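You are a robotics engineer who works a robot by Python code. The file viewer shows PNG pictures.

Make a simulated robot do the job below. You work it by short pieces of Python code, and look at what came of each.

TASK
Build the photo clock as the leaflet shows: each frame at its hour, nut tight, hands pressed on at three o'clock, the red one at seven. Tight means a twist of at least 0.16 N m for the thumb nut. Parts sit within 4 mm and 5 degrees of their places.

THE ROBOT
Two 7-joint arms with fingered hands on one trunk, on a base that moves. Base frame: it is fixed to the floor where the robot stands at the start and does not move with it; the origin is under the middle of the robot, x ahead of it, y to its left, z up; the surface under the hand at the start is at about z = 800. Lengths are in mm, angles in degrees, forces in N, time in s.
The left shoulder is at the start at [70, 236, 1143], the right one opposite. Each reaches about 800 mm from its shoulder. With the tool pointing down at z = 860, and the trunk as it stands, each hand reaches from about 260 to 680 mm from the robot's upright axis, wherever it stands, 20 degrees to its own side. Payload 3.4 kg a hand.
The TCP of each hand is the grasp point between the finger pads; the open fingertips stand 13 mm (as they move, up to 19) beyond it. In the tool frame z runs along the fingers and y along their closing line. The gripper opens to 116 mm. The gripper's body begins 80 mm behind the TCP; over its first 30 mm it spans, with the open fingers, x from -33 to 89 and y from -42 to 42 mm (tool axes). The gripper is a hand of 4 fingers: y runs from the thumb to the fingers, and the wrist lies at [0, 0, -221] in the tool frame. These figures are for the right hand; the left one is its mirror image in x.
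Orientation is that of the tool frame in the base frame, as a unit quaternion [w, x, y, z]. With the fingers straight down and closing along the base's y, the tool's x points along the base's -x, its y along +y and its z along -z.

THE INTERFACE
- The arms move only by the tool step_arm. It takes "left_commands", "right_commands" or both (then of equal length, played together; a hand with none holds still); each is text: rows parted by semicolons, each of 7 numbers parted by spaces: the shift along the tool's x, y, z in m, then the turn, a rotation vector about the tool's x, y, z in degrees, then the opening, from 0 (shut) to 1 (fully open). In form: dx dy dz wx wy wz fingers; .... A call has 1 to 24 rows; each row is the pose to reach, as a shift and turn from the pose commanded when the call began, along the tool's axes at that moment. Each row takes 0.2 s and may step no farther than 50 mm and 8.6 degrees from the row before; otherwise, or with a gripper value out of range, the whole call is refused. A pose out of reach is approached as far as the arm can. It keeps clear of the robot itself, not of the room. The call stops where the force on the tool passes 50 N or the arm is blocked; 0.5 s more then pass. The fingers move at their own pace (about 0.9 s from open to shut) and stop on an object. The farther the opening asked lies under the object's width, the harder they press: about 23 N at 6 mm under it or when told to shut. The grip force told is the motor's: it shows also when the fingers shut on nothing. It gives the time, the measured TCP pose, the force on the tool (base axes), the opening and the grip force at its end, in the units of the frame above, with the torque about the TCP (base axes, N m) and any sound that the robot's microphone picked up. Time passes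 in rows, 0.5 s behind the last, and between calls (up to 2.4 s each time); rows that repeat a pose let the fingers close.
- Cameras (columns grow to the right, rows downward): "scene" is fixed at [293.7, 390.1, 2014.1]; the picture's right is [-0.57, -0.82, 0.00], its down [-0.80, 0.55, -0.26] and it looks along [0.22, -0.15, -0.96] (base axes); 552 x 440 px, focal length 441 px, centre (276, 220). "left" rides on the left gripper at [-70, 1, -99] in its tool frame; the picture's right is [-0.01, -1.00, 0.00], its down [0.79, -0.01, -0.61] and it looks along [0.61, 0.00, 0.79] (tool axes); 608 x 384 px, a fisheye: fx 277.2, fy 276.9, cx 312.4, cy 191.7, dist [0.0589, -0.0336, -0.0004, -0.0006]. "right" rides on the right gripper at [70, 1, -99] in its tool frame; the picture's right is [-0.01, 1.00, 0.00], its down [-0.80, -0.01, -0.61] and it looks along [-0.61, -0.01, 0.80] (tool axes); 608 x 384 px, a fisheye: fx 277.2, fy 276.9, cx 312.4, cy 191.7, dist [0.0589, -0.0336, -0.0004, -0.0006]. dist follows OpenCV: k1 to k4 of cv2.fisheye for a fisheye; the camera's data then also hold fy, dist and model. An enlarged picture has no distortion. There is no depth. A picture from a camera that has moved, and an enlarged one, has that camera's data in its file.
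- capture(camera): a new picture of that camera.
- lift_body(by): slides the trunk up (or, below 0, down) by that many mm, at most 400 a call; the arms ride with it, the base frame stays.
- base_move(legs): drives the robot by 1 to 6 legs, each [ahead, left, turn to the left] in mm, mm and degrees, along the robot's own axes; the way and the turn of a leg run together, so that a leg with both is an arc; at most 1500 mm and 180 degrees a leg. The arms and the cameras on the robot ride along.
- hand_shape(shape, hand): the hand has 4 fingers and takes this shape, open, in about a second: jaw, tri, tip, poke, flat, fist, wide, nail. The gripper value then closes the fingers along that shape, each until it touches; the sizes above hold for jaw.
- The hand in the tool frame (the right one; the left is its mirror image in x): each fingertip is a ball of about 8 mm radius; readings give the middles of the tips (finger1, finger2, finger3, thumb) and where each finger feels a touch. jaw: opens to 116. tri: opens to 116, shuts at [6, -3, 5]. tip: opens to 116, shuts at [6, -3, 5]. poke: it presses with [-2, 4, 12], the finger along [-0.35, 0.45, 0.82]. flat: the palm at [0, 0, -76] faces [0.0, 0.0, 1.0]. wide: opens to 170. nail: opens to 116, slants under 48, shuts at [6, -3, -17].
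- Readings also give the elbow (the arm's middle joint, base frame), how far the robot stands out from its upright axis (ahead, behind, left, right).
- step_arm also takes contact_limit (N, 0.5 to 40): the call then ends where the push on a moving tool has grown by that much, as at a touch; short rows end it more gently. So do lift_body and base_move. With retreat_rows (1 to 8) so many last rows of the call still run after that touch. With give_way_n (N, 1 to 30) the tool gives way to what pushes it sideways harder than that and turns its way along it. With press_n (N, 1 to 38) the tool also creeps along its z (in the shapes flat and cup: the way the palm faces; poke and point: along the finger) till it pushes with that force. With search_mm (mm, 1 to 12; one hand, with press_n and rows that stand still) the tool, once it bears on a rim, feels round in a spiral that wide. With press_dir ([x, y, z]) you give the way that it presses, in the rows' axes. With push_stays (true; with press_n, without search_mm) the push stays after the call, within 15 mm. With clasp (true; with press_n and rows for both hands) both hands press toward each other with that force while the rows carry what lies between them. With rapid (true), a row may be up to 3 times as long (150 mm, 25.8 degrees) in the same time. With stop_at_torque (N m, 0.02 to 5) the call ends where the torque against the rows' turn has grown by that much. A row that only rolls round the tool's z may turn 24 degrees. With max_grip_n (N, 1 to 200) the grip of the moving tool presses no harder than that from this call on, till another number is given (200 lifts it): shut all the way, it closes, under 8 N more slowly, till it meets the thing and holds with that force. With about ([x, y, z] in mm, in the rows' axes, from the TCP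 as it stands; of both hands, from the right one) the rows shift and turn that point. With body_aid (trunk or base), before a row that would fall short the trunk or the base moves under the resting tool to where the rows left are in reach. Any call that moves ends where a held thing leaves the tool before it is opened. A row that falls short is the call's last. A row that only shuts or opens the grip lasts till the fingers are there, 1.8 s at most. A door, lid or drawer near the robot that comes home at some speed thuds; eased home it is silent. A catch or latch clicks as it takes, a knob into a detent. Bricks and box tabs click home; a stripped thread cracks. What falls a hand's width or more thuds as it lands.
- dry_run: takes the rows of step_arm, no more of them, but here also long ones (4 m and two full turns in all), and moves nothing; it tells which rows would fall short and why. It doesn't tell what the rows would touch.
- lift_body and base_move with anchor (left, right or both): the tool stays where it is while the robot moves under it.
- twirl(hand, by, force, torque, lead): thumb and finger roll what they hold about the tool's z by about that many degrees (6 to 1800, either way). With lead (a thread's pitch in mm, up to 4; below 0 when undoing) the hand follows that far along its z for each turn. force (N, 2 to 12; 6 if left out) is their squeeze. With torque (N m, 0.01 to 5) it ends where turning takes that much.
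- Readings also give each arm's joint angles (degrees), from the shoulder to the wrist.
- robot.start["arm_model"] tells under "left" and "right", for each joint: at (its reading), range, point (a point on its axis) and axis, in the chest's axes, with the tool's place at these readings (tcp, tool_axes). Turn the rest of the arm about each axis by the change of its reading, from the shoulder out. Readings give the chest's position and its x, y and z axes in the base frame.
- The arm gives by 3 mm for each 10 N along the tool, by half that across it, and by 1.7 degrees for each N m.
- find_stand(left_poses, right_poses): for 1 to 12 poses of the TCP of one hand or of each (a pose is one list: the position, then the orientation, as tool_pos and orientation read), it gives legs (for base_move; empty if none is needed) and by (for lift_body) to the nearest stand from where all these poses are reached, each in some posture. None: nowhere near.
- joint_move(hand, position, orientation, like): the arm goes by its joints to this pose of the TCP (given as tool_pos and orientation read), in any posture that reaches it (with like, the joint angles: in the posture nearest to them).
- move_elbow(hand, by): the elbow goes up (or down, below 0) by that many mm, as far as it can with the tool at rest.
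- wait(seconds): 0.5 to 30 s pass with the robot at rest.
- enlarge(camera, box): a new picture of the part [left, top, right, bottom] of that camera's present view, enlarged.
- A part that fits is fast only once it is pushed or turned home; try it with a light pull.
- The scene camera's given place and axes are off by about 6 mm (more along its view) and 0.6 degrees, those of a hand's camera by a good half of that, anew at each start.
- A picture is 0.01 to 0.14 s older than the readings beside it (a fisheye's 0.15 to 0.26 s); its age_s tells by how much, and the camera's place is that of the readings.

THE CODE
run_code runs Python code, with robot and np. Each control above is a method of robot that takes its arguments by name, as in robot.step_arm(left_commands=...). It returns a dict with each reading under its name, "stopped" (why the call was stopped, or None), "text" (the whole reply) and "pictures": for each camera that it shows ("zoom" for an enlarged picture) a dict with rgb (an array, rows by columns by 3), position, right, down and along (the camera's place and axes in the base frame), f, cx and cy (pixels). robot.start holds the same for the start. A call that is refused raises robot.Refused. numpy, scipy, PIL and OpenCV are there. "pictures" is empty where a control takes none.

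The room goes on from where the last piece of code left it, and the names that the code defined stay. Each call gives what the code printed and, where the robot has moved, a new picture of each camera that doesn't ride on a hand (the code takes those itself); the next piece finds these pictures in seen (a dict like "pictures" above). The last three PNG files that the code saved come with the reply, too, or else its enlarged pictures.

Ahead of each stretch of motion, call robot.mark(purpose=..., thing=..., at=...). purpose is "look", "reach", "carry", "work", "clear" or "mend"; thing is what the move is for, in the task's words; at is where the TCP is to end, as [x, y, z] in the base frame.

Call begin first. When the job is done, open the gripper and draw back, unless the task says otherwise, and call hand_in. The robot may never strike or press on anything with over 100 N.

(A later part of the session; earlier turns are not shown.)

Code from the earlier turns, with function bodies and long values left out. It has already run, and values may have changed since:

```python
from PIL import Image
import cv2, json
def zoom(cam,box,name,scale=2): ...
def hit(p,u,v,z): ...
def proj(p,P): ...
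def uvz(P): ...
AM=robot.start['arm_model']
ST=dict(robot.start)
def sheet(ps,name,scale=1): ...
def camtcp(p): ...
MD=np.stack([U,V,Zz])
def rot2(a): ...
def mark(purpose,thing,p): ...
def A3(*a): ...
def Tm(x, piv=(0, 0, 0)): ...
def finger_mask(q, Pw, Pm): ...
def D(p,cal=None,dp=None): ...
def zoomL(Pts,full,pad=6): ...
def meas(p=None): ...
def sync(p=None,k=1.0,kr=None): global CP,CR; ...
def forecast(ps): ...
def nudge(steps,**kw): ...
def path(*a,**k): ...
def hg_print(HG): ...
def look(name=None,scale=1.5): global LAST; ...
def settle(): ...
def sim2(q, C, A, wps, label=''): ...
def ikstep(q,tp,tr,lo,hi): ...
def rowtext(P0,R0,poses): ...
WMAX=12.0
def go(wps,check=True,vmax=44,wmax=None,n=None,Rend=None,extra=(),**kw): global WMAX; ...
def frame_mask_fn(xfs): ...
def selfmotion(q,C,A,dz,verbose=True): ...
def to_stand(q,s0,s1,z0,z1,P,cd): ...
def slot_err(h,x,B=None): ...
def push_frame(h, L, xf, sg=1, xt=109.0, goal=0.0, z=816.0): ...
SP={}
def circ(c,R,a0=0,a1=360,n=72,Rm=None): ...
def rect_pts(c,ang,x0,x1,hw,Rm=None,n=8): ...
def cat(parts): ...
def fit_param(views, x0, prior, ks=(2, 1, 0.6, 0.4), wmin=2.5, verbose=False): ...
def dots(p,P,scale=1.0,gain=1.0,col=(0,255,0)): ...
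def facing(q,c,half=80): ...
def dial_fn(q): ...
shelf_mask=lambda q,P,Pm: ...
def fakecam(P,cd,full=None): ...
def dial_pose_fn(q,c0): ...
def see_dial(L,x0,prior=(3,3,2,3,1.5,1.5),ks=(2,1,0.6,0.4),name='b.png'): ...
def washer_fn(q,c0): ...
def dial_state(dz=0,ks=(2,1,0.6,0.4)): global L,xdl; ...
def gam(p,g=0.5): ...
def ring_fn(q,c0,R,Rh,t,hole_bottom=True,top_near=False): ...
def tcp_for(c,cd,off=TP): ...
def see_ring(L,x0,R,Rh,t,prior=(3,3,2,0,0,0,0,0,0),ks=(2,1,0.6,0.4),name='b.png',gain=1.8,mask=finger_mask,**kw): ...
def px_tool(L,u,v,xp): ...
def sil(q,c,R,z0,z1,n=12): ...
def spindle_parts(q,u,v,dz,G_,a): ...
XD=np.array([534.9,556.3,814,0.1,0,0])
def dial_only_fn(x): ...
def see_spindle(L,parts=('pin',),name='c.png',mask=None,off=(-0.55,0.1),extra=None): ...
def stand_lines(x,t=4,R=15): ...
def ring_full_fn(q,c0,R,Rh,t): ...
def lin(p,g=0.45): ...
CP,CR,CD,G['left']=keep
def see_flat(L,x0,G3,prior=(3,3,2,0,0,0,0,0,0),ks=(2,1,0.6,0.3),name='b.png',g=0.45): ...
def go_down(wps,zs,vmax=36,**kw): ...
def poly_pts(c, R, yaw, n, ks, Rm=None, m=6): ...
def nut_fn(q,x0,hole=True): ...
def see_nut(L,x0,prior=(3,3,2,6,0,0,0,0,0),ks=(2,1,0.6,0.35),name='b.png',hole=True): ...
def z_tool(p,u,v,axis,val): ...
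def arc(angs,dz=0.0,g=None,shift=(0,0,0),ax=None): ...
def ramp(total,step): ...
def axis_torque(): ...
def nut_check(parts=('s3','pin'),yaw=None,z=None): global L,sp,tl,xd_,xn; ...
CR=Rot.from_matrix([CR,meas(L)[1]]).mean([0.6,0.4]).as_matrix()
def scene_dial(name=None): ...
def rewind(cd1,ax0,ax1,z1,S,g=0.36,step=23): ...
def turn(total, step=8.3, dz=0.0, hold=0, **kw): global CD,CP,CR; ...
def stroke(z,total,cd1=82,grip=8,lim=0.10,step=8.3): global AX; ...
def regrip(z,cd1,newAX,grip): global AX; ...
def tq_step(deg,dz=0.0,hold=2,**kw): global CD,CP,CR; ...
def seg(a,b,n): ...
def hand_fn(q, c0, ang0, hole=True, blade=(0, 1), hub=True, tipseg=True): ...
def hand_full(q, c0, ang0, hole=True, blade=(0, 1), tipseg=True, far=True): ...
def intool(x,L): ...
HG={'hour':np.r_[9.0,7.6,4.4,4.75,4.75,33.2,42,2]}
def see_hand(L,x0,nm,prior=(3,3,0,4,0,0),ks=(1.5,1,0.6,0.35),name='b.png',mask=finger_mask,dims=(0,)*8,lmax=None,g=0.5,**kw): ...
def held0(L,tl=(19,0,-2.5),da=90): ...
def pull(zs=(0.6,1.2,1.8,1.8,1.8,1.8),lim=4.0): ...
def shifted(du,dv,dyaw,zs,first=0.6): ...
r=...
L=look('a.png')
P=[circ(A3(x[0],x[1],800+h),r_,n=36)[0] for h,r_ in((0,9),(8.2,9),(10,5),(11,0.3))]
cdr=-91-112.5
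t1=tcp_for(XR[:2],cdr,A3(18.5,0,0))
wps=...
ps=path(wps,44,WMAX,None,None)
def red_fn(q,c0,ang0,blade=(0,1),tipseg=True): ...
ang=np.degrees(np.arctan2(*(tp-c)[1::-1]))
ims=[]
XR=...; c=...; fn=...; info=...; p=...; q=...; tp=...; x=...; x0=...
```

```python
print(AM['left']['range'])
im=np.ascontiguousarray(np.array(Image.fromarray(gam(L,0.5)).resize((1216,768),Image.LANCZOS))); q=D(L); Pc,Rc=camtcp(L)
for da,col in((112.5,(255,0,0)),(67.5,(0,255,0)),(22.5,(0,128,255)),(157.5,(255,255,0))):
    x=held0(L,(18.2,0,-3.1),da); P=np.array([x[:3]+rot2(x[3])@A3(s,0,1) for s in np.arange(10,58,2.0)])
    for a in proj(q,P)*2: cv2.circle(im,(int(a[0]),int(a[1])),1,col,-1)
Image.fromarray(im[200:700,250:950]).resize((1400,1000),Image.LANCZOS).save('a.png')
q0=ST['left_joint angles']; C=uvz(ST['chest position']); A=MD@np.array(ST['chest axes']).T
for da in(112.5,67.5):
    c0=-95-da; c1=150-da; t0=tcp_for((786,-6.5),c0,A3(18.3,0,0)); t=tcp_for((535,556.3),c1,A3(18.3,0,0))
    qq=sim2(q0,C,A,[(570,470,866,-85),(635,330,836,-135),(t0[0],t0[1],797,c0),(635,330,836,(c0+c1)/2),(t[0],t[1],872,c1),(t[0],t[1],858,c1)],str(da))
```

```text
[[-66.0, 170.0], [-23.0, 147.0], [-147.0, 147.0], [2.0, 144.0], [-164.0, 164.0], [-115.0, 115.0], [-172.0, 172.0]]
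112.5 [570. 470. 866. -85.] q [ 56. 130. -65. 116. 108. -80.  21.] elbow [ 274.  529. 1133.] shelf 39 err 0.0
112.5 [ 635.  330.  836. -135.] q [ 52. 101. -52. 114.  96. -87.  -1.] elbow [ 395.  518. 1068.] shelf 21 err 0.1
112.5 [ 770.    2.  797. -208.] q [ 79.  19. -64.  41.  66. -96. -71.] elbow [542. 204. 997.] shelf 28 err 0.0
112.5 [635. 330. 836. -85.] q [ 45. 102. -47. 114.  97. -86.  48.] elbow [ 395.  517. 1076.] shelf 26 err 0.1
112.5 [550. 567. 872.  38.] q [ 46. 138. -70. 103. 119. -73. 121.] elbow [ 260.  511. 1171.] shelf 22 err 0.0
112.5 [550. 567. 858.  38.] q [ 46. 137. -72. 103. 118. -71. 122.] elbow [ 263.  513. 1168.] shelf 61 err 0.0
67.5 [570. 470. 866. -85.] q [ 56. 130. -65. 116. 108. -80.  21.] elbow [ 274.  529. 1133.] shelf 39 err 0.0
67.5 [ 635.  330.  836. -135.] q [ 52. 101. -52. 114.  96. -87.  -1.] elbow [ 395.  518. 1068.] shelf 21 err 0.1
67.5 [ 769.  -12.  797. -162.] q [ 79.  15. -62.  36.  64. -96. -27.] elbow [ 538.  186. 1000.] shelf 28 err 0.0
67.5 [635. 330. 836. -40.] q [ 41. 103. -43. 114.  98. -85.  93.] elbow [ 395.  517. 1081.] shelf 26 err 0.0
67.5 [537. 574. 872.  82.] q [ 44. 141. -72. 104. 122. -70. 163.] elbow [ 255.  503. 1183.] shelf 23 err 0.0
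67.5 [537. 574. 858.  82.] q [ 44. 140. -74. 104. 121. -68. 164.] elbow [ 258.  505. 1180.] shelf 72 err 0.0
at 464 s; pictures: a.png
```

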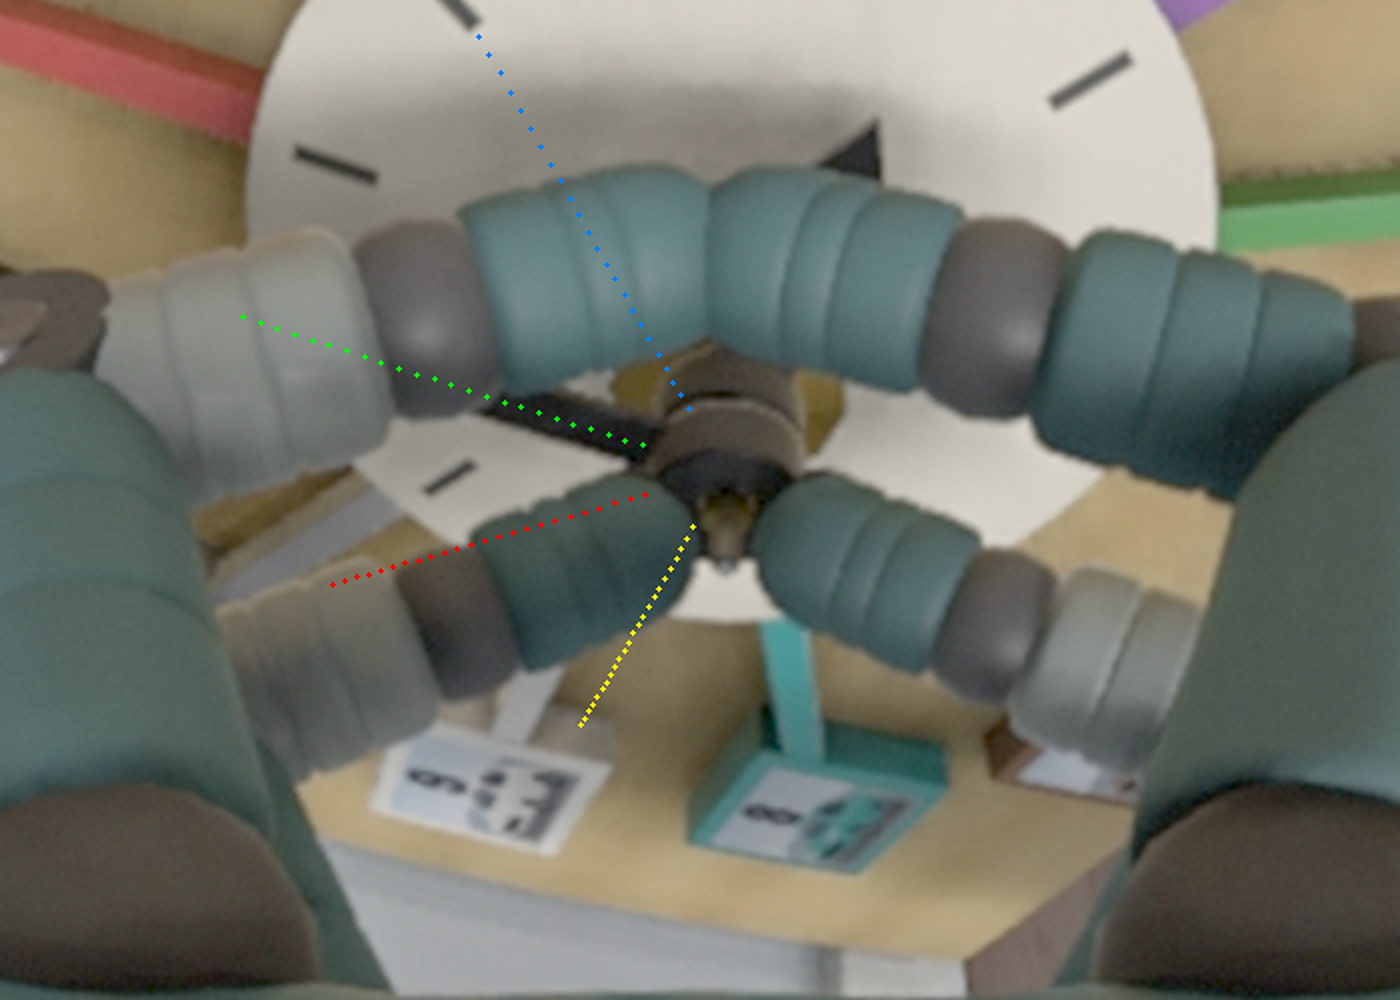

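```python
XR[:2]=(786,-6.5); HG['red']=np.r_[9,8.25,0,1.36,1.36,49.4,57.5,2]
cdr=XR[3]-67.5; t1=tcp_for(XR[:2],cdr,A3(18.5,0,0)); print(t1)
wps=[(CP[0],CP[1],861,CD,0.26),(CP[0]+4,CP[1]-6,871,CD-2,0.26),(568,470,866,-80,0.26),(635,330,836,-115,0.26),(730,75,824,-155,0.26),(t1[0]+2,t1[1],811,cdr,0.26)]
ps=path(wps+[(t1[0]+5,t1[1]-2,796,cdr,0.26)],44,WMAX,None,None); txt=robot.dry_run(left_commands=rowtext(CP,CR,ps[::2][:11]+[ps[-1]]))['text']; print(txt[:300]); assert 'every row is in reach' in txt
mark('clear','long black minute hand',CP+A3(0,0,22))
r=nudge([(0,0,-0.5,0,0.26)],quiet=True); print(ST['left_fingertips'],r['text'].count('heard'))
assert not r['stopped'] and min(abs(t[1]) for t in ST['left_fingertips'])>18
mark('reach','red hand',(t1[0],t1[1],797))
r=go(wps)
settle(); L=look('a.png'); print(ST['left_fingertips'])
def see_red(L,x0,prior=(3,3,0,4,0,0),ks=(2.5,1.5,1,0.6,0.35),name='b.png',dims=(0,)*8,lmax=61,**kw):
    x0=np.r_[x0[:6],HG['red']]; c=A3(*x0[:3]); Rr=rot2(x0[3])
    p=lin(zoomL([c+Rr@A3(a,b,z) for a in(-13,lmax) for b in(-12,12) for z in(0,11)],L),0.6); q=D(p); fn=red_fn(q,c,x0[3],**kw)
    x,info=fit_param([(q,fn,finger_mask)],x0,tuple(prior)+tuple(dims),ks); tl,da=intool(x,L); print('red',x.round(2),info,'in tool',tl.round(2),'blade-cd',round(da,2))
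    if name: Image.fromarray(dots(p,fn(x)[0],1.6)).save(name)
    return x,tl,da
x,tl,da=see_red(L,XR,ks=(3,2,1.2,0.8,0.5,0.35),lmax=40)
p=zoom('scene',[160,215,220,275],'c.png',2)
```

```text
[768.35792789 -12.06841915]
every row is in reach
left fingertips at the last pose, as now bent (base frame): [[734.0, -177.0, 814.0], [772.0, -177.0, 812.0], [770.0, -156.0, 813.0], [733.0, -167.0, 814.0]]
[[-19.7, 23.2, -17.5], [19.2, 23.2, -17.0], [18.7, -23.0, -17.1], [-19.4, -22.6, -18.2]] 0
forecast: rows 19 shelf clearance 23 at [ 617.  369. 1064.] max v 591 q7 -27..26 end q [ 80.  15. -61.  37.  63. -98. -27.] elbow [ 541.  186. 1004.] err 0.1
t=469.6 stop=None uvz=[767.41 -12.56 810.2 ] cd=-162.66 tilt=0.23 w=30.4 gf=0.1 F=[0.1, 0.1, -0.2] T=[0.01, -0.03, -0.02]
   q [79.4, 15.8, -59.8, 39.9, 62.3, -98.8, -25.8] elbow [ 542.  193. 1002.] chest z 1036.1
   | left joints allow a turn about the tool's z of: [140.0, -200.0]
   cmd [770.36 -12.07 811.  ] -162.48
look: tcp [767.74 -12.69 810.51] cd -162.67 | off from commanded [-2.61 -0.62 -0.49] [ 0.13  0.1  -0.18]
[[-19.7, 23.2, -17.5], [19.2, 23.2, -17.0], [18.7, -23.0, -17.1], [-19.4, -22.6, -18.2]]
red [786.7   -5.28 800.   -95.15   0.     0.     9.     8.25   0.     1.36   1.36  49.4   57.5    2.  ] n=146 inl=0.90 med=0.67 in tool [20.2  -1.46 10.61] blade-cd 67.52
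at 470 s; pictures: scene, a.png, b.png, c.png
```

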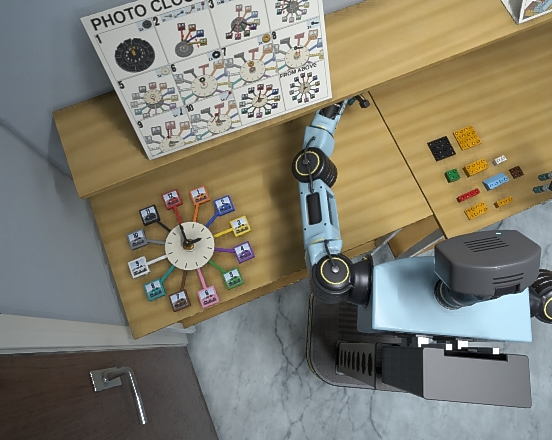

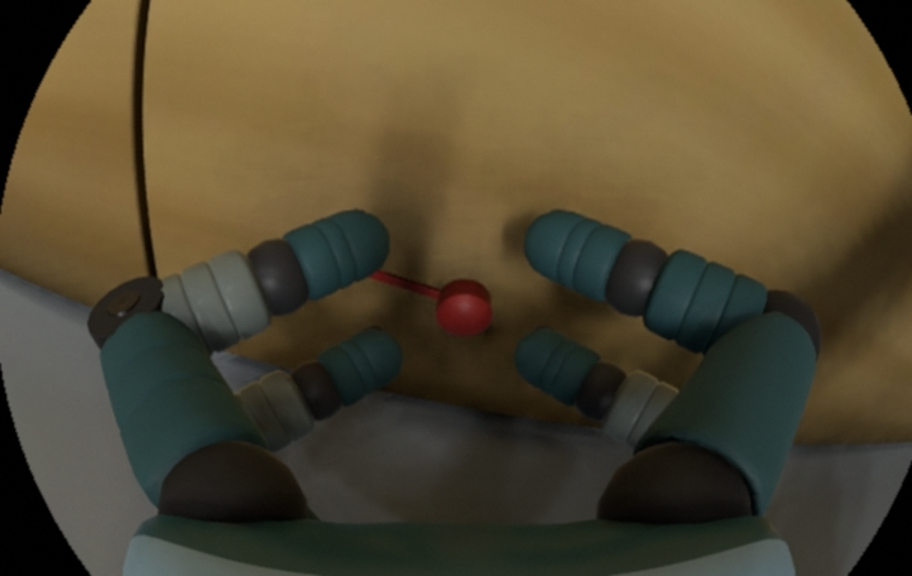

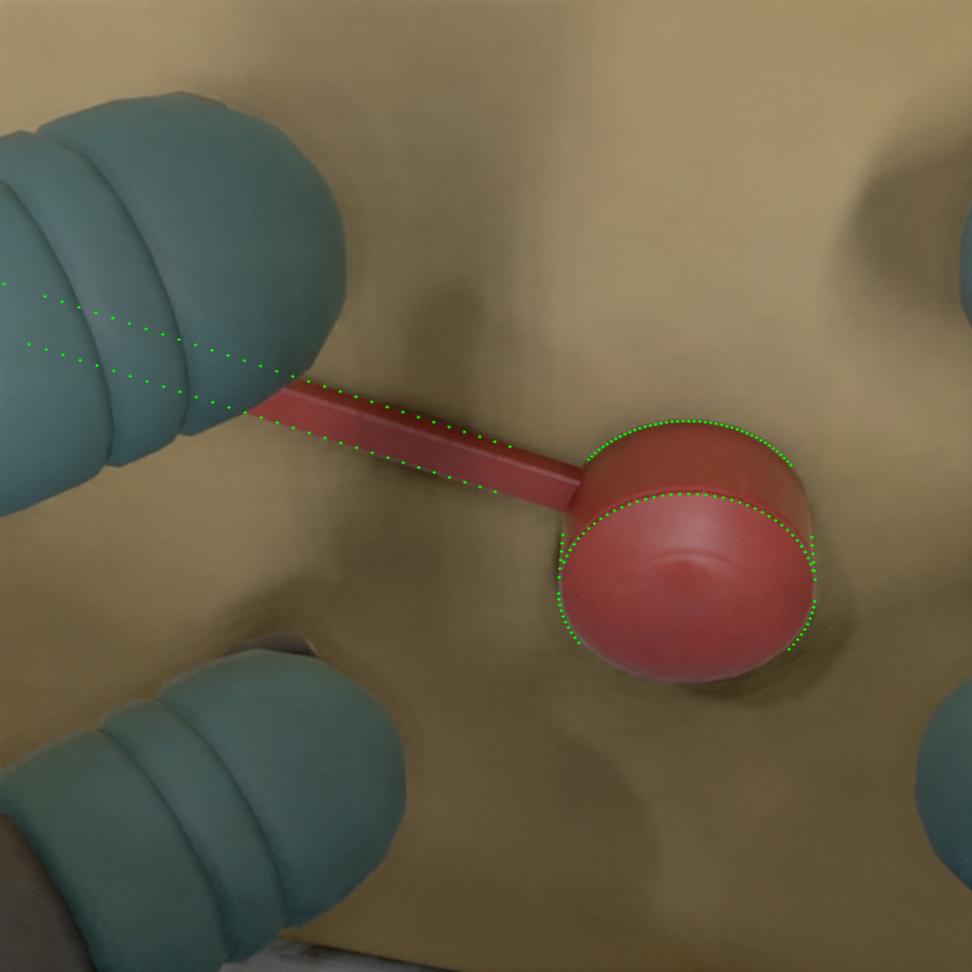

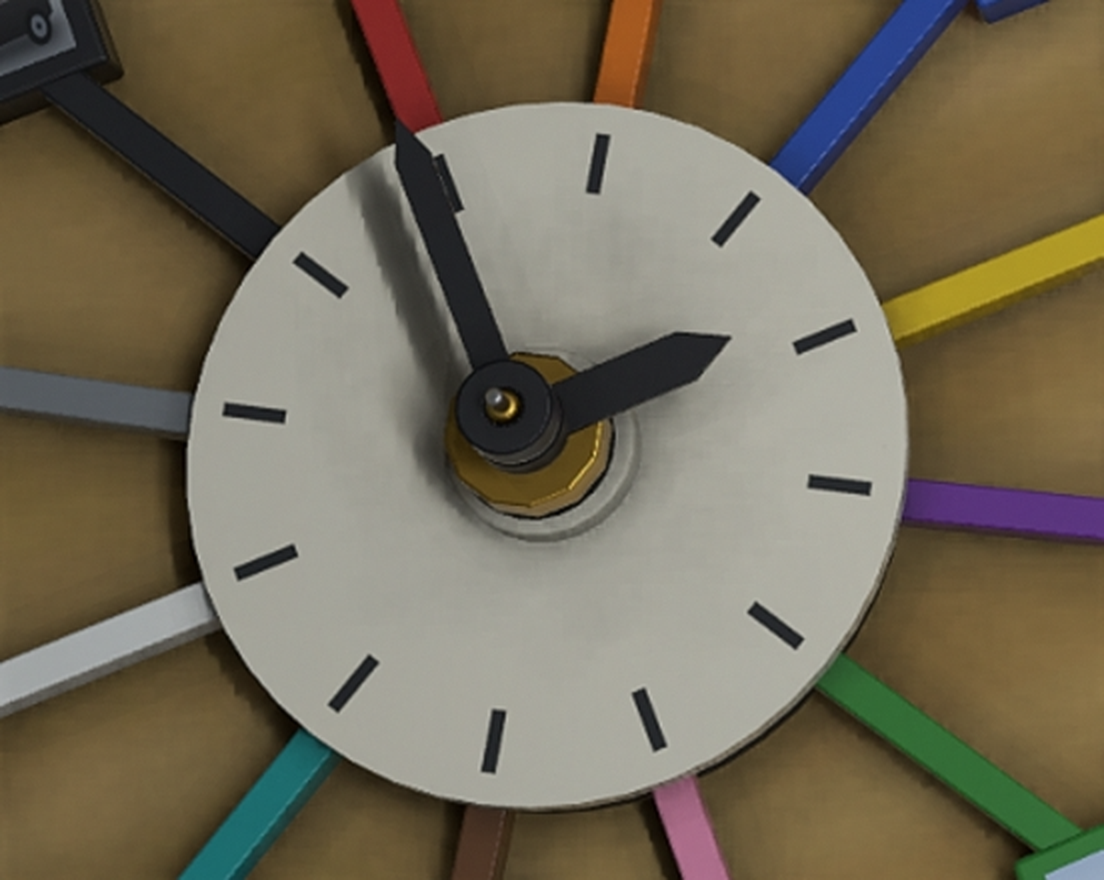

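```python
XR1=x.copy(); Pc,Rc=camtcp(L); dz=796.3-0.5*(Pc[2]+meas()[0][2]); dxy=CR@A3(tl[0]-0.1-18.5,tl[1],0); print(dxy,dz)
r=nudge([(dxy[0]*k,dxy[1]*k,dz*s,0) for k,s in((0.6,0.15),(1,0.45),(1,0.8),(1,0.97),(1,1))])
settle(); L=look('a.png'); print(ST['left_fingertips'])
x,tl,da=see_red(L,XR1,ks=(2,1.2,0.8,0.5,0.35),lmax=40)
```

```text
[1.0815247  1.87482239 0.        ] -14.120473878840357
t=471.4 stop=None uvz=[768.78 -10.75 797.  ] cd=-162.66 tilt=0.23 w=30.4 gf=0.1 F=[-0.6, 0.9, -0.4] T=[0.0, 0.0, 0.01]
   q [78.1, 15.8, -59.9, 39.4, 61.9, -97.4, -26.4] elbow [541. 195. 993.] chest z 1036.1
   | left joints allow a turn about the tool's z of: [140.0, -200.0]
   cmd [771.44 -10.19 796.88] -162.48
look: tcp [768.92 -11.27 796.81] cd -162.7 | off from commanded [-2.52 -1.08 -0.07] [ 0.14  0.08 -0.22]
[[-19.7, 23.2, -17.5], [19.2, 23.2, -17.0], [18.7, -23.0, -17.1], [-19.4, -22.6, -18.2]]
red [786.07  -5.91 800.   -95.06   0.     0.     9.     8.25   0.     1.36   1.36  49.4   57.5    2.  ] n=158 inl=0.93 med=0.50 in tool [18.01 -0.18 -3.33] blade-cd 67.66
at 472 s; pictures: scene, a.png, b.png
```

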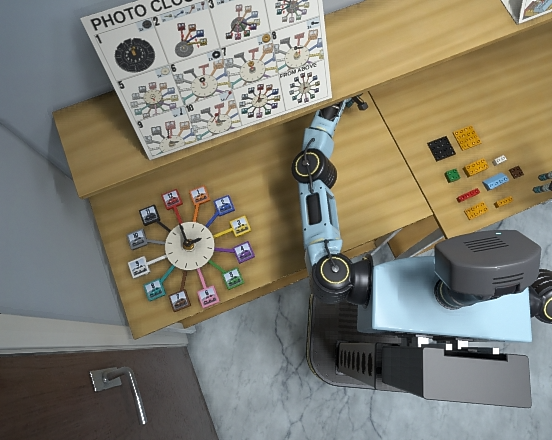

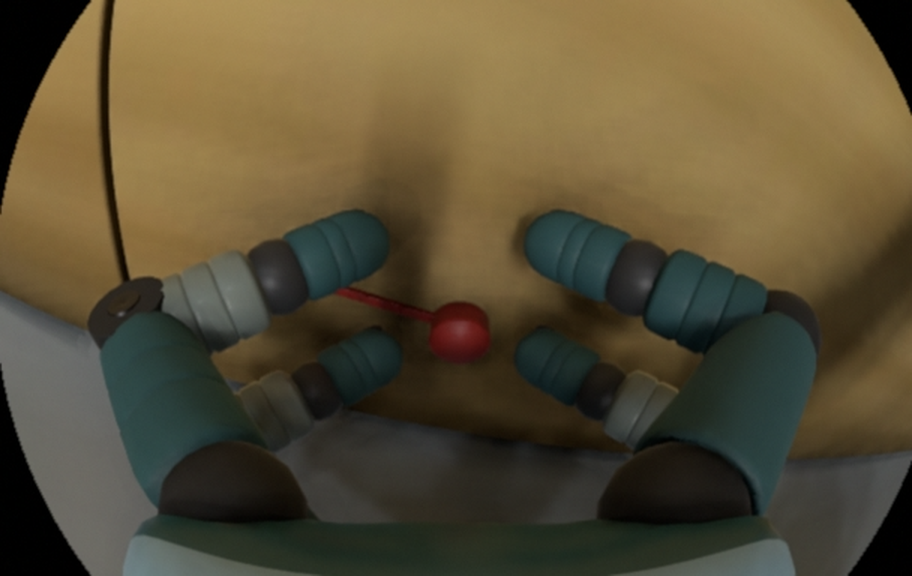

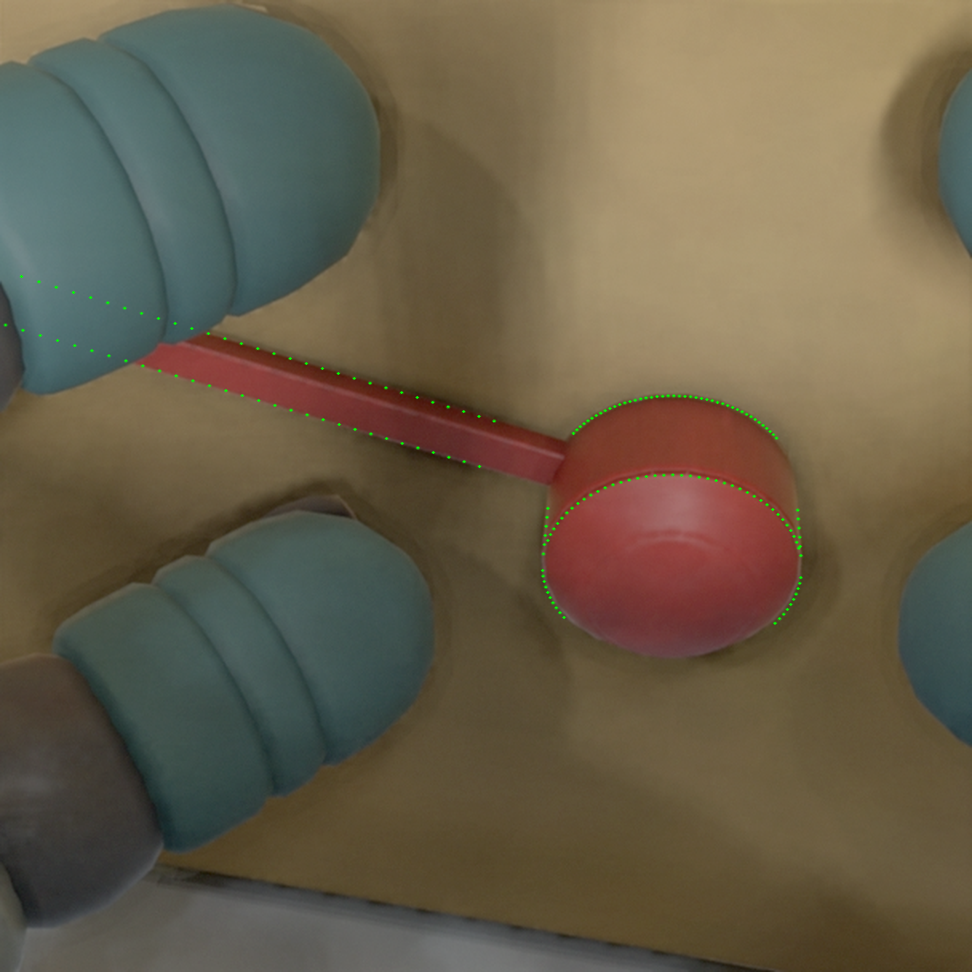

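```python
r=nudge([(-0.3,0,-0.3,0,0.0)]*5,max_grip_n=12); print(ST['left_fingertips'])
tch=ST['left_touch']; ok=tch[1] is not None and tch[2] is not None and 7<tch[1][1]<10.5 and -10.5<tch[2][1]<-7 and tch[1][2]>-10.8 and tch[2][2]>-10.8
if ok:
    mark('carry','red hand',(XD[0]+2,XD[1]+18,859))
    r=nudge([(0,0,z,0) for z in(0.5,1.0,1.8,3,5,8,12,15,16)]); print(ST['left_fingertips'])
settle(); L=look('a.png')
x,tl,da=see_red(L,held0(L,(18.2,0,-2.7),67.5),prior=(3,3,0.5,5,2,2),ks=(2,1.2,0.8,0.5,0.35),lmax=35)
```

```text
t=474.1 stop=None uvz=[768.32 -10.53 797.  ] cd=-162.66 tilt=0.23 w=1.5 gf=5.3 F=[-0.2, 1.1, 1.4] T=[0.01, -0.01, 0.02]
   q [78.0, 16.0, -59.9, 39.8, 61.9, -97.4, -26.2] elbow [543. 190. 992.] chest z 1036.1
   | left_mean force: [-0.01, 0.13, 1.0]
   | left_touch: [-, [19.6, 7.3, -12.2], [18.3, -8.4, -11.7], -]
   | left joints allow a turn about the tool's z of: [140.0, -200.0]
   cmd [771.14 -10.19 796.58] -162.48
[[-19.4, 8.3, -18.0], [19.2, 12.5, -17.5], [18.6, -11.9, -17.7], [-19.2, -6.7, -18.3]]
look: tcp [768.37 -10.86 796.68] cd -162.69 | off from commanded [-2.77 -0.67  0.1 ] [ 0.15  0.06 -0.21]
red [786.64  -5.51 799.32 -95.13   0.08   0.59   9.     8.25   0.     1.36   1.36  49.4   57.5    2.  ] n=112 inl=0.88 med=0.46 in tool [19.06  0.17 -2.79] blade-cd 67.59
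at 475 s; pictures: scene, a.png, b.png
```

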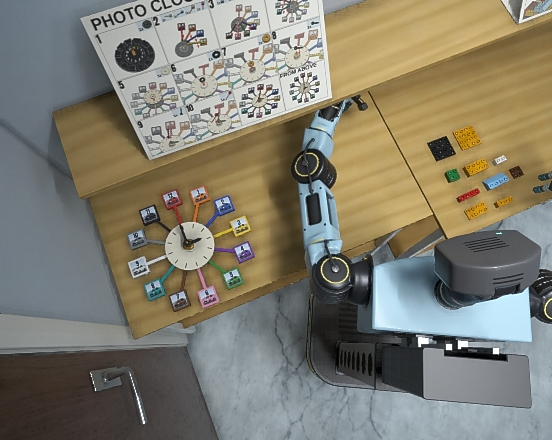

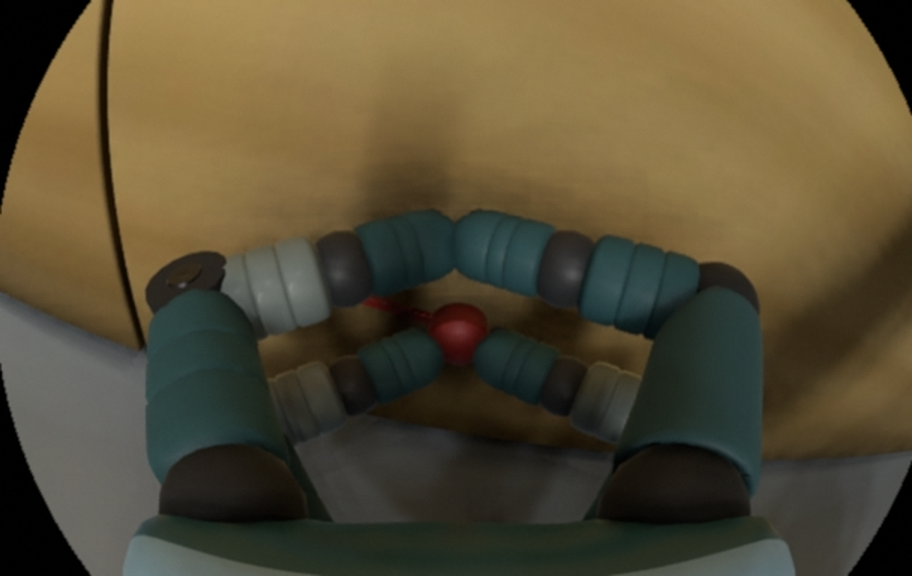

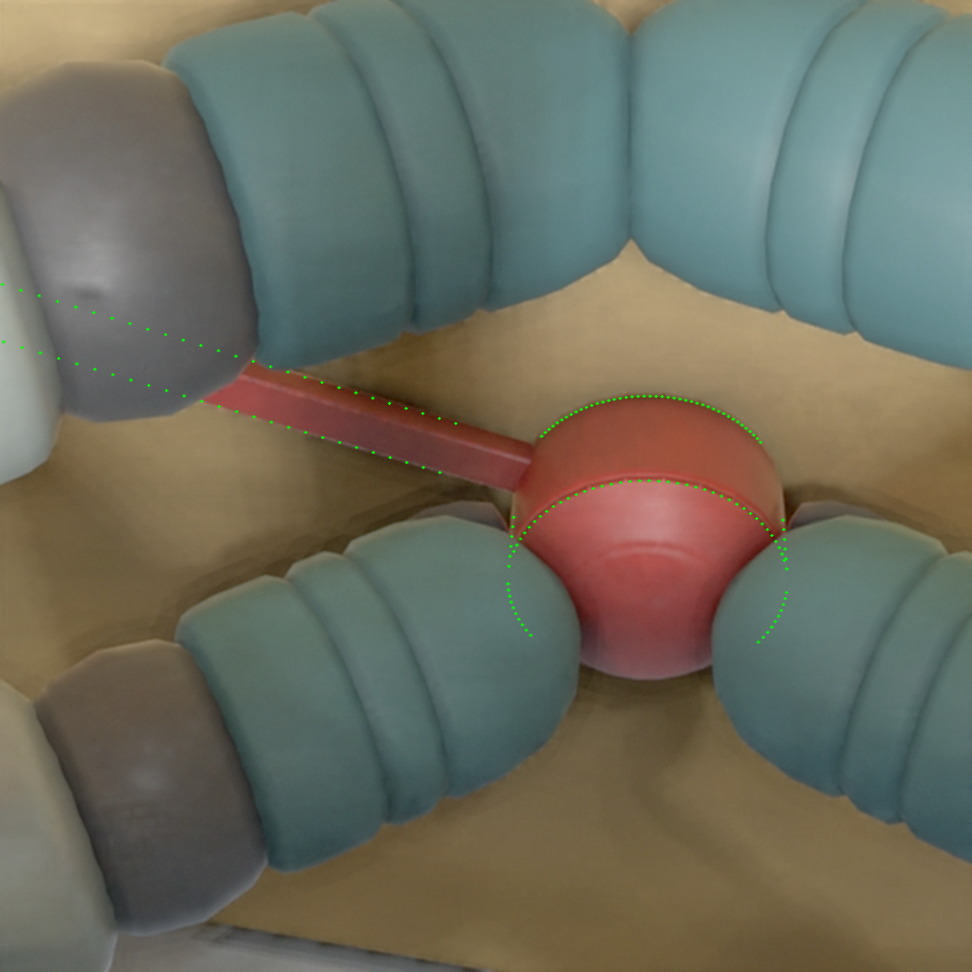

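```python
r=nudge([(0,0,0.7,0),(0,0,1.2,0),(0,0,1.2,0),(0,0,1.2,0),(0,0,1.2,0)],max_grip_n=12); print(ST['left_fingertips'])
L=look('a.png')
x,tl,da=see_red(L,held0(L,(18.6,0,-1.9),67.5),prior=(3,3,0.5,5,2,2),ks=(2,1.2,0.8,0.5,0.35),lmax=35)
```

```text
t=475.7 stop=None uvz=[768.97 -10.71 797.6 ] cd=-162.66 tilt=0.23 w=1.1 gf=5.2 F=[0.4, 0.2, -0.1] T=[-0.03, 0.03, 0.03]
   q [78.1, 15.8, -59.9, 39.4, 61.9, -97.4, -26.3] elbow [544. 191. 997.] chest z 1036.1
   | left_mean force: [-0.08, 0.21, 0.03]
   | left_touch: [-, [19.7, 7.7, -11.0], [18.7, -7.3, -11.6], -]
   | left joints allow a turn about the tool's z of: [140.0, -200.0]
   cmd [771.14 -10.19 797.78] -162.48
[[-19.4, 8.3, -18.0], [19.2, 12.5, -17.5], [18.6, -11.9, -17.7], [-19.2, -6.7, -18.3]]
look: tcp [769.19 -10.96 797.07] cd -162.7 | off from commanded [-1.95 -0.76 -0.71] [ 0.16  0.11 -0.22]
red [787.87  -5.4  798.84 -94.7   -0.02   0.4    9.     8.25   0.     1.36   1.36  49.4   57.5    2.  ] n=112 inl=0.91 med=0.49 in tool [19.43  0.11 -2.04] blade-cd 68.03
at 476 s; pictures: scene, a.png, b.png
```

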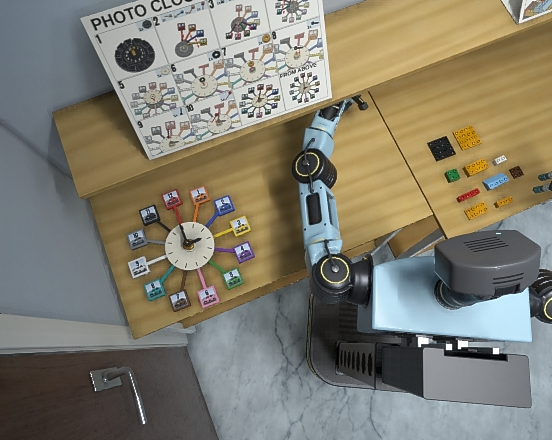

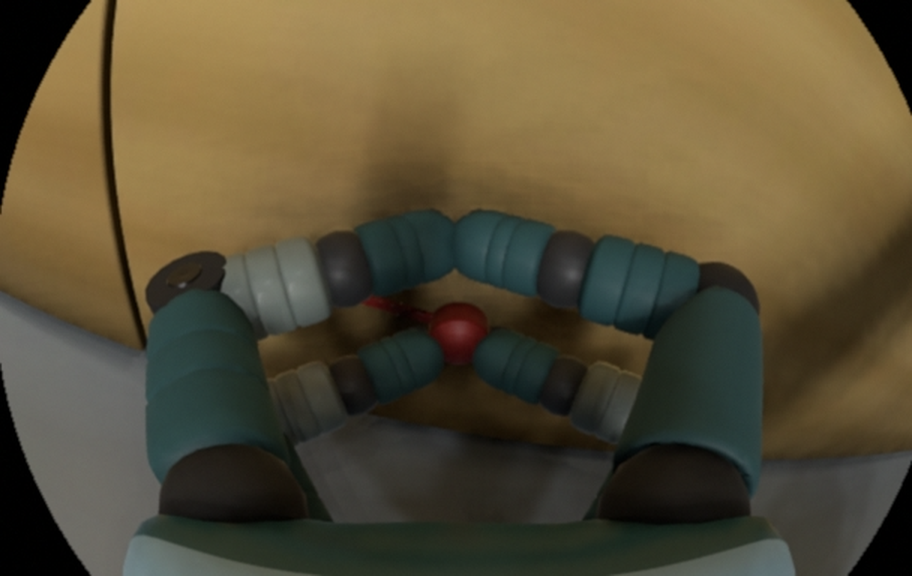

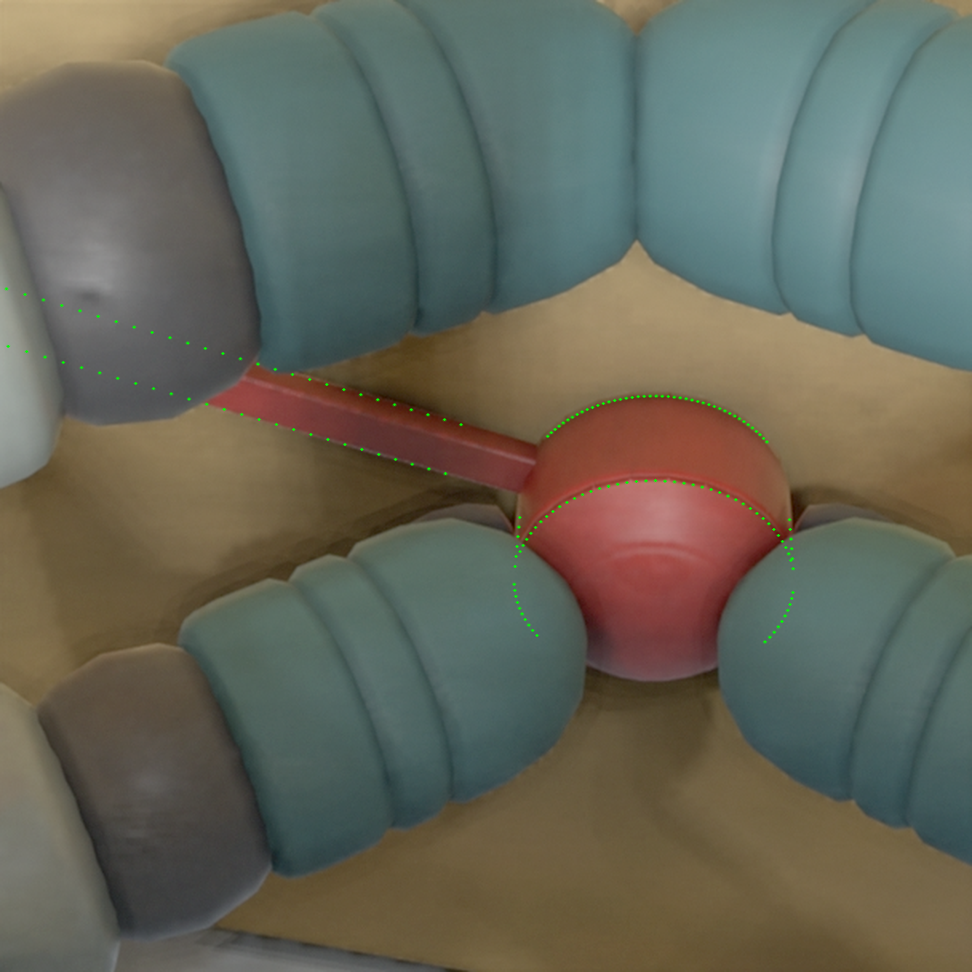

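```python
mark('mend','red hand',CP+A3(0,0,0.6))
r=nudge([(0,0,0,0,0.12),(0,0,0.7,0,0.12),(0,0,0.7,0,0.12)]+[(0,0,0.7,0,0.0)]*5,max_grip_n=12); print(ST['left_fingertips'])
L=look('a.png')
x,tl,da=see_red(L,held0(L,(18.9,0,-1.5),67.5),prior=(3,3,0.5,5,2,2),ks=(2,1.2,0.8,0.5,0.35),lmax=35)
```

```text
t=479.0 stop=None uvz=[769.13 -11.49 799.  ] cd=-162.66 tilt=0.26 w=0.2 gf=12.0 F=[0.5, -0.3, 3.7] T=[0.01, -0.05, 0.02]
   q [78.3, 15.6, -59.9, 39.1, 61.8, -97.4, -26.5] elbow [542. 193. 996.] chest z 1036.2
   | left_mean force: [0.04, -0.03, 1.35]
   | left_touch: [-, [19.8, 9.8, -9.1], [17.1, -9.4, -9.1], -]
   | left joints allow a turn about the tool's z of: [140.0, -200.0]
   cmd [771.14 -10.19 798.48] -162.48
[[-19.5, 6.3, -18.6], [19.5, 12.0, -17.2], [19.3, -12.0, -17.1], [-18.8, -5.5, -18.4]]
look: tcp [768.48 -11.75 797.93] cd -162.74 | off from commanded [-2.66 -1.55 -0.55] [ 0.19  0.01 -0.25]
red [785.92  -6.59 799.   -94.42   0.03   0.82   9.     8.25   0.     1.36   1.36  49.4   57.5    2.  ] n=111 inl=0.88 med=0.49 in tool [18.49  0.21 -1.53] blade-cd 68.37
at 479 s; pictures: scene, a.png, b.png
```

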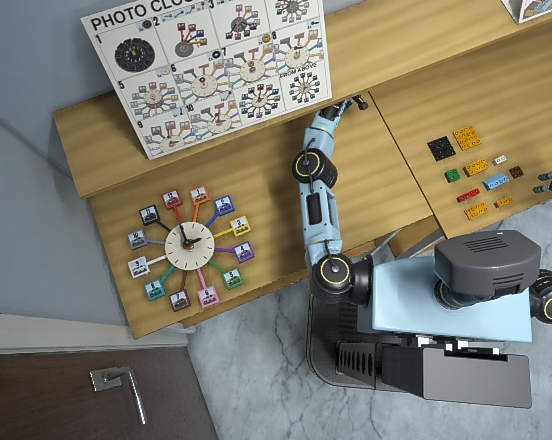

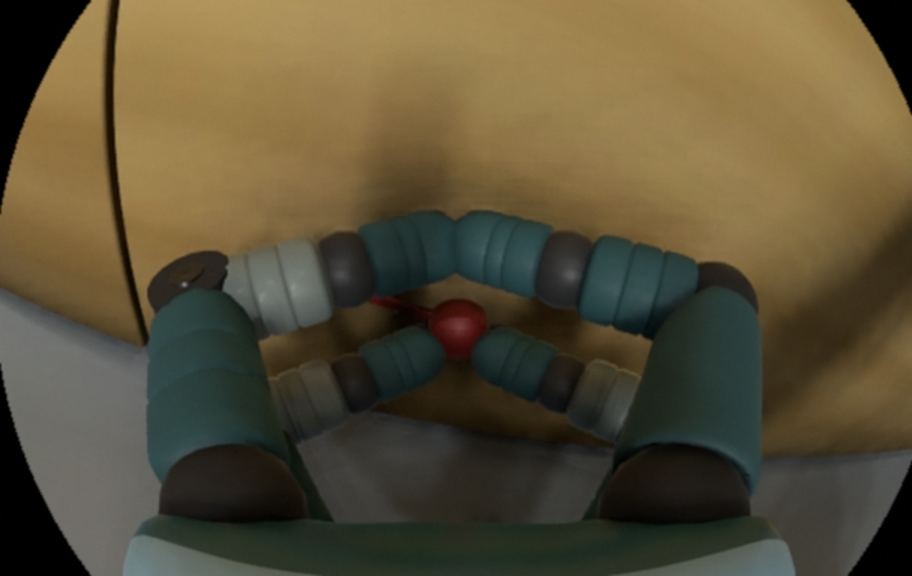

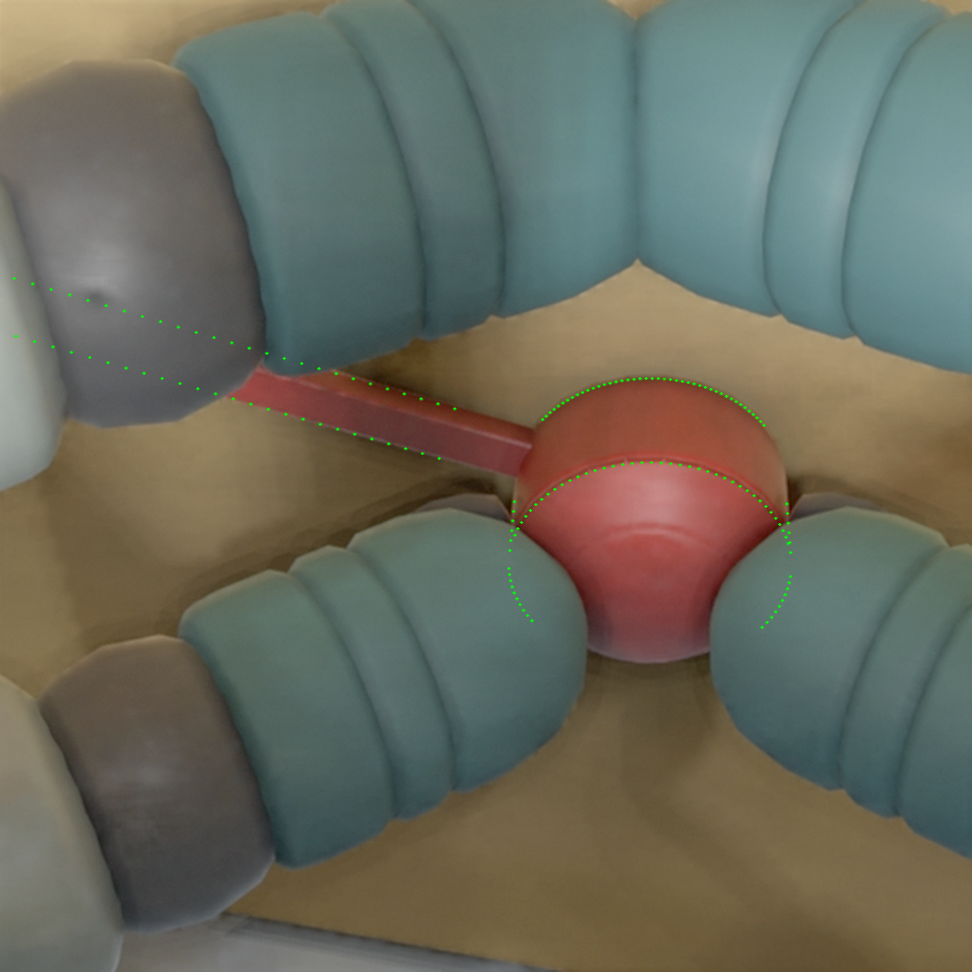

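```python
mark('carry','red hand',(XD[0]+2,XD[1]+18,860))
r=nudge([(0,0,z,0) for z in(0.5,1.0,1.6,2.4,3.5,5,7.5,11,14,15)]); print(ST['left_fingertips'])
settle(); L=look('a.png')
x,tl,da=see_red(L,held0(L,(18.5,0.1,-1.3),68),prior=(3,3,0.5,5,2,2),ks=(2,1.2,0.8,0.5,0.35),lmax=35)
```

```text
t=481.6 stop=None uvz=[769.72 -11.37 813.4 ] cd=-162.66 tilt=0.23 w=0.1 gf=11.8 F=[-0.1, 0.3, 0.6] T=[0.0, 0.01, 0.0]
   q [79.4, 15.9, -59.4, 39.8, 62.0, -99.1, -26.1] elbow [ 543.  192. 1001.] chest z 1036.1
   | left_touch: [-, [18.8, 9.0, -8.3], [17.2, -8.6, -8.1], -]
   | left joints allow a turn about the tool's z of: [140.0, -200.0]
   cmd [771.14 -10.19 813.48] -162.48
[[-19.5, 6.3, -18.6], [19.1, 12.3, -16.2], [18.3, -12.7, -16.3], [-18.8, -5.5, -18.4]]
look: tcp [769.24 -12.   812.96] cd -162.69 | off from commanded [-1.9  -1.81 -0.52] [ 0.19  0.11 -0.21]
red [785.94  -7.17 814.1  -93.33  -0.59  -1.11   9.     8.25   0.     1.36   1.36  49.4   57.5    2.  ] n=110 inl=0.89 med=0.43 in tool [17.65  0.18 -1.36] blade-cd 69.39
at 482 s; pictures: scene, a.png, b.png
```

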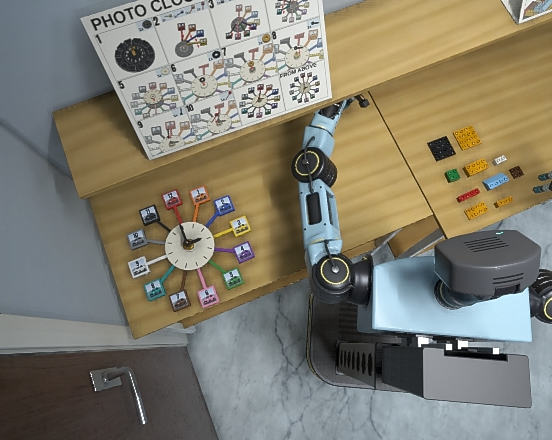

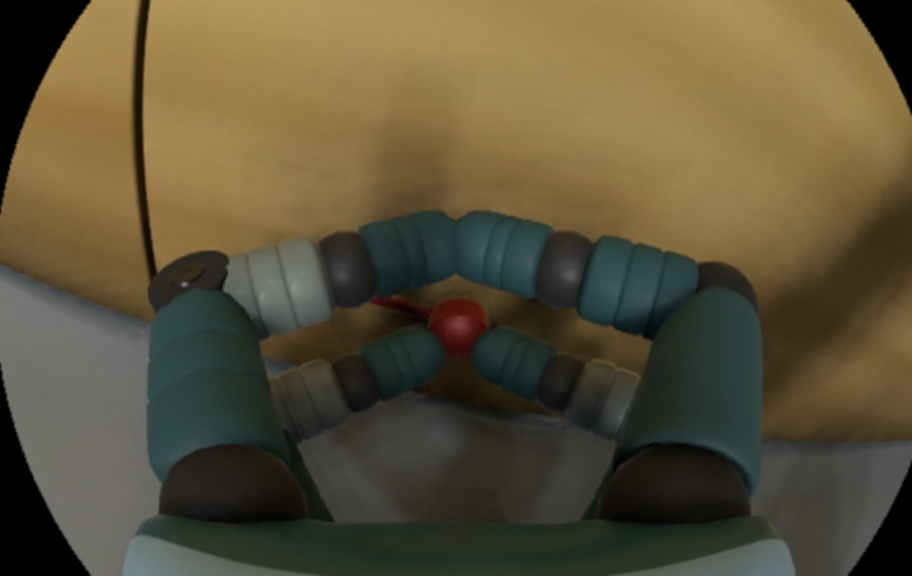

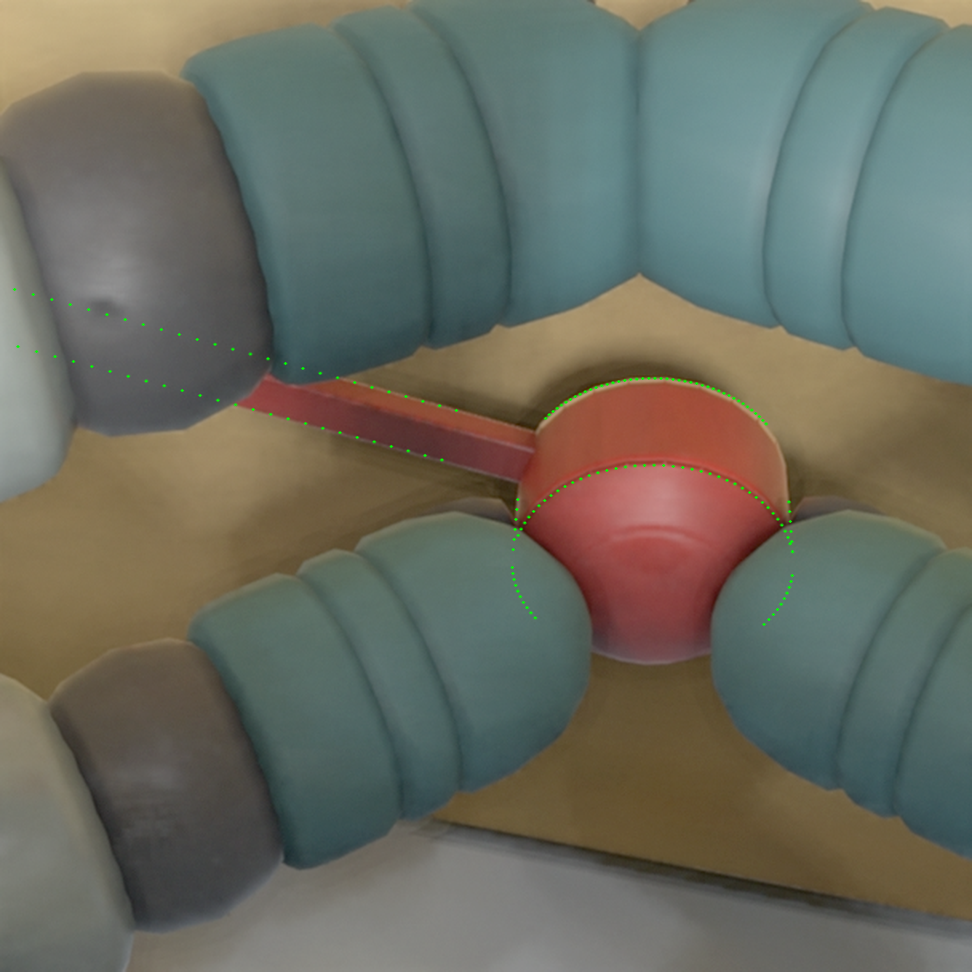

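```python
sync(L,1.0,0.0)
HT=A3(17.7,0.15,-1.3); S=A3(532.5,554.8,0); cdp=150-69.6; t=tcp_for(S,cdp,HT*[1,1,0]); print(t)
r=go([(730,90,824,-135,0),(655,280,832,-60,0),(595,410,846,0,0),(556,500,876,48,0),(t[0]+3,t[1]-18,877,cdp-6,0),(t[0],t[1],874,cdp,0)],vmax=40)
settle(); L=look('a.png'); print(ST['left_fingertips'])
x,tl,da=see_red(L,held0(L,HT,69.5),prior=(3,3,0.2,5,2,2),ks=(2,1.2,0.8,0.5,0.35),lmax=35)
sp,xd=see_spindle(L,('pin',),off=(-0.3,0.2)); print('hub-spindle',(x[:2]-sp[:2]).round(2),'gap',x[2]-sp[2]-868.1,'blade-dial',x[3]-xd[3])
```

```text
[535.59970622 572.22711454]
forecast: rows 34 shelf clearance 26 at [ 624.  347. 1059.] max v 608 q7 -19..159 end q [ 41. 143. -72. 105. 125. -68. 159.] elbow [ 259.  492. 1195.] err 0.0
t=490.1 stop=None uvz=[535.81 572.52 876.2 ] cd=80.31 tilt=0.16 w=0.1 gf=12.4 F=[-0.2, 0.7, -0.2] T=[0.01, 0.02, 0.03]
   q [47.5, 141.1, -71.9, 104.3, 119.3, -72.5, 162.0] elbow [ 248.  510. 1176.] chest z 1036.5
   | left joints allow a turn about the tool's z of: [340.0, -20.0]
   cmd [535.6  572.23 874.  ] 80.4
look: tcp [534.38 573.72 874.58] cd 80.22 | off from commanded [-1.22  1.49  0.58] [ 0.02 -0.01 -0.18]
[[-19.5, 6.3, -18.6], [18.5, 6.8, -20.6], [19.0, -6.1, -20.2], [-18.8, -5.5, -18.4]]
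red [529.42 556.63 875.25 153.51   2.94  -1.65   9.     8.25   0.     1.36   1.36  49.4   57.5    2.  ] n=50 inl=0.34 med=2.93 in tool [18.05  1.29 -1.31] blade-cd 73.35
dial [533.46 558.51 812.71  -0.15   0.11   0.16] n=257 inl=0.85 med=0.34
spindle [533.14 558.39] dz -1.29 n=47 inl=0.72 med=1.03 from dial [-0.32 -0.13]
hub-spindle [-3.72 -1.76] gap 8.43820991299981 blade-dial 153.65685074517714
at 491 s; pictures: scene, a.png, b.png, c.png
```

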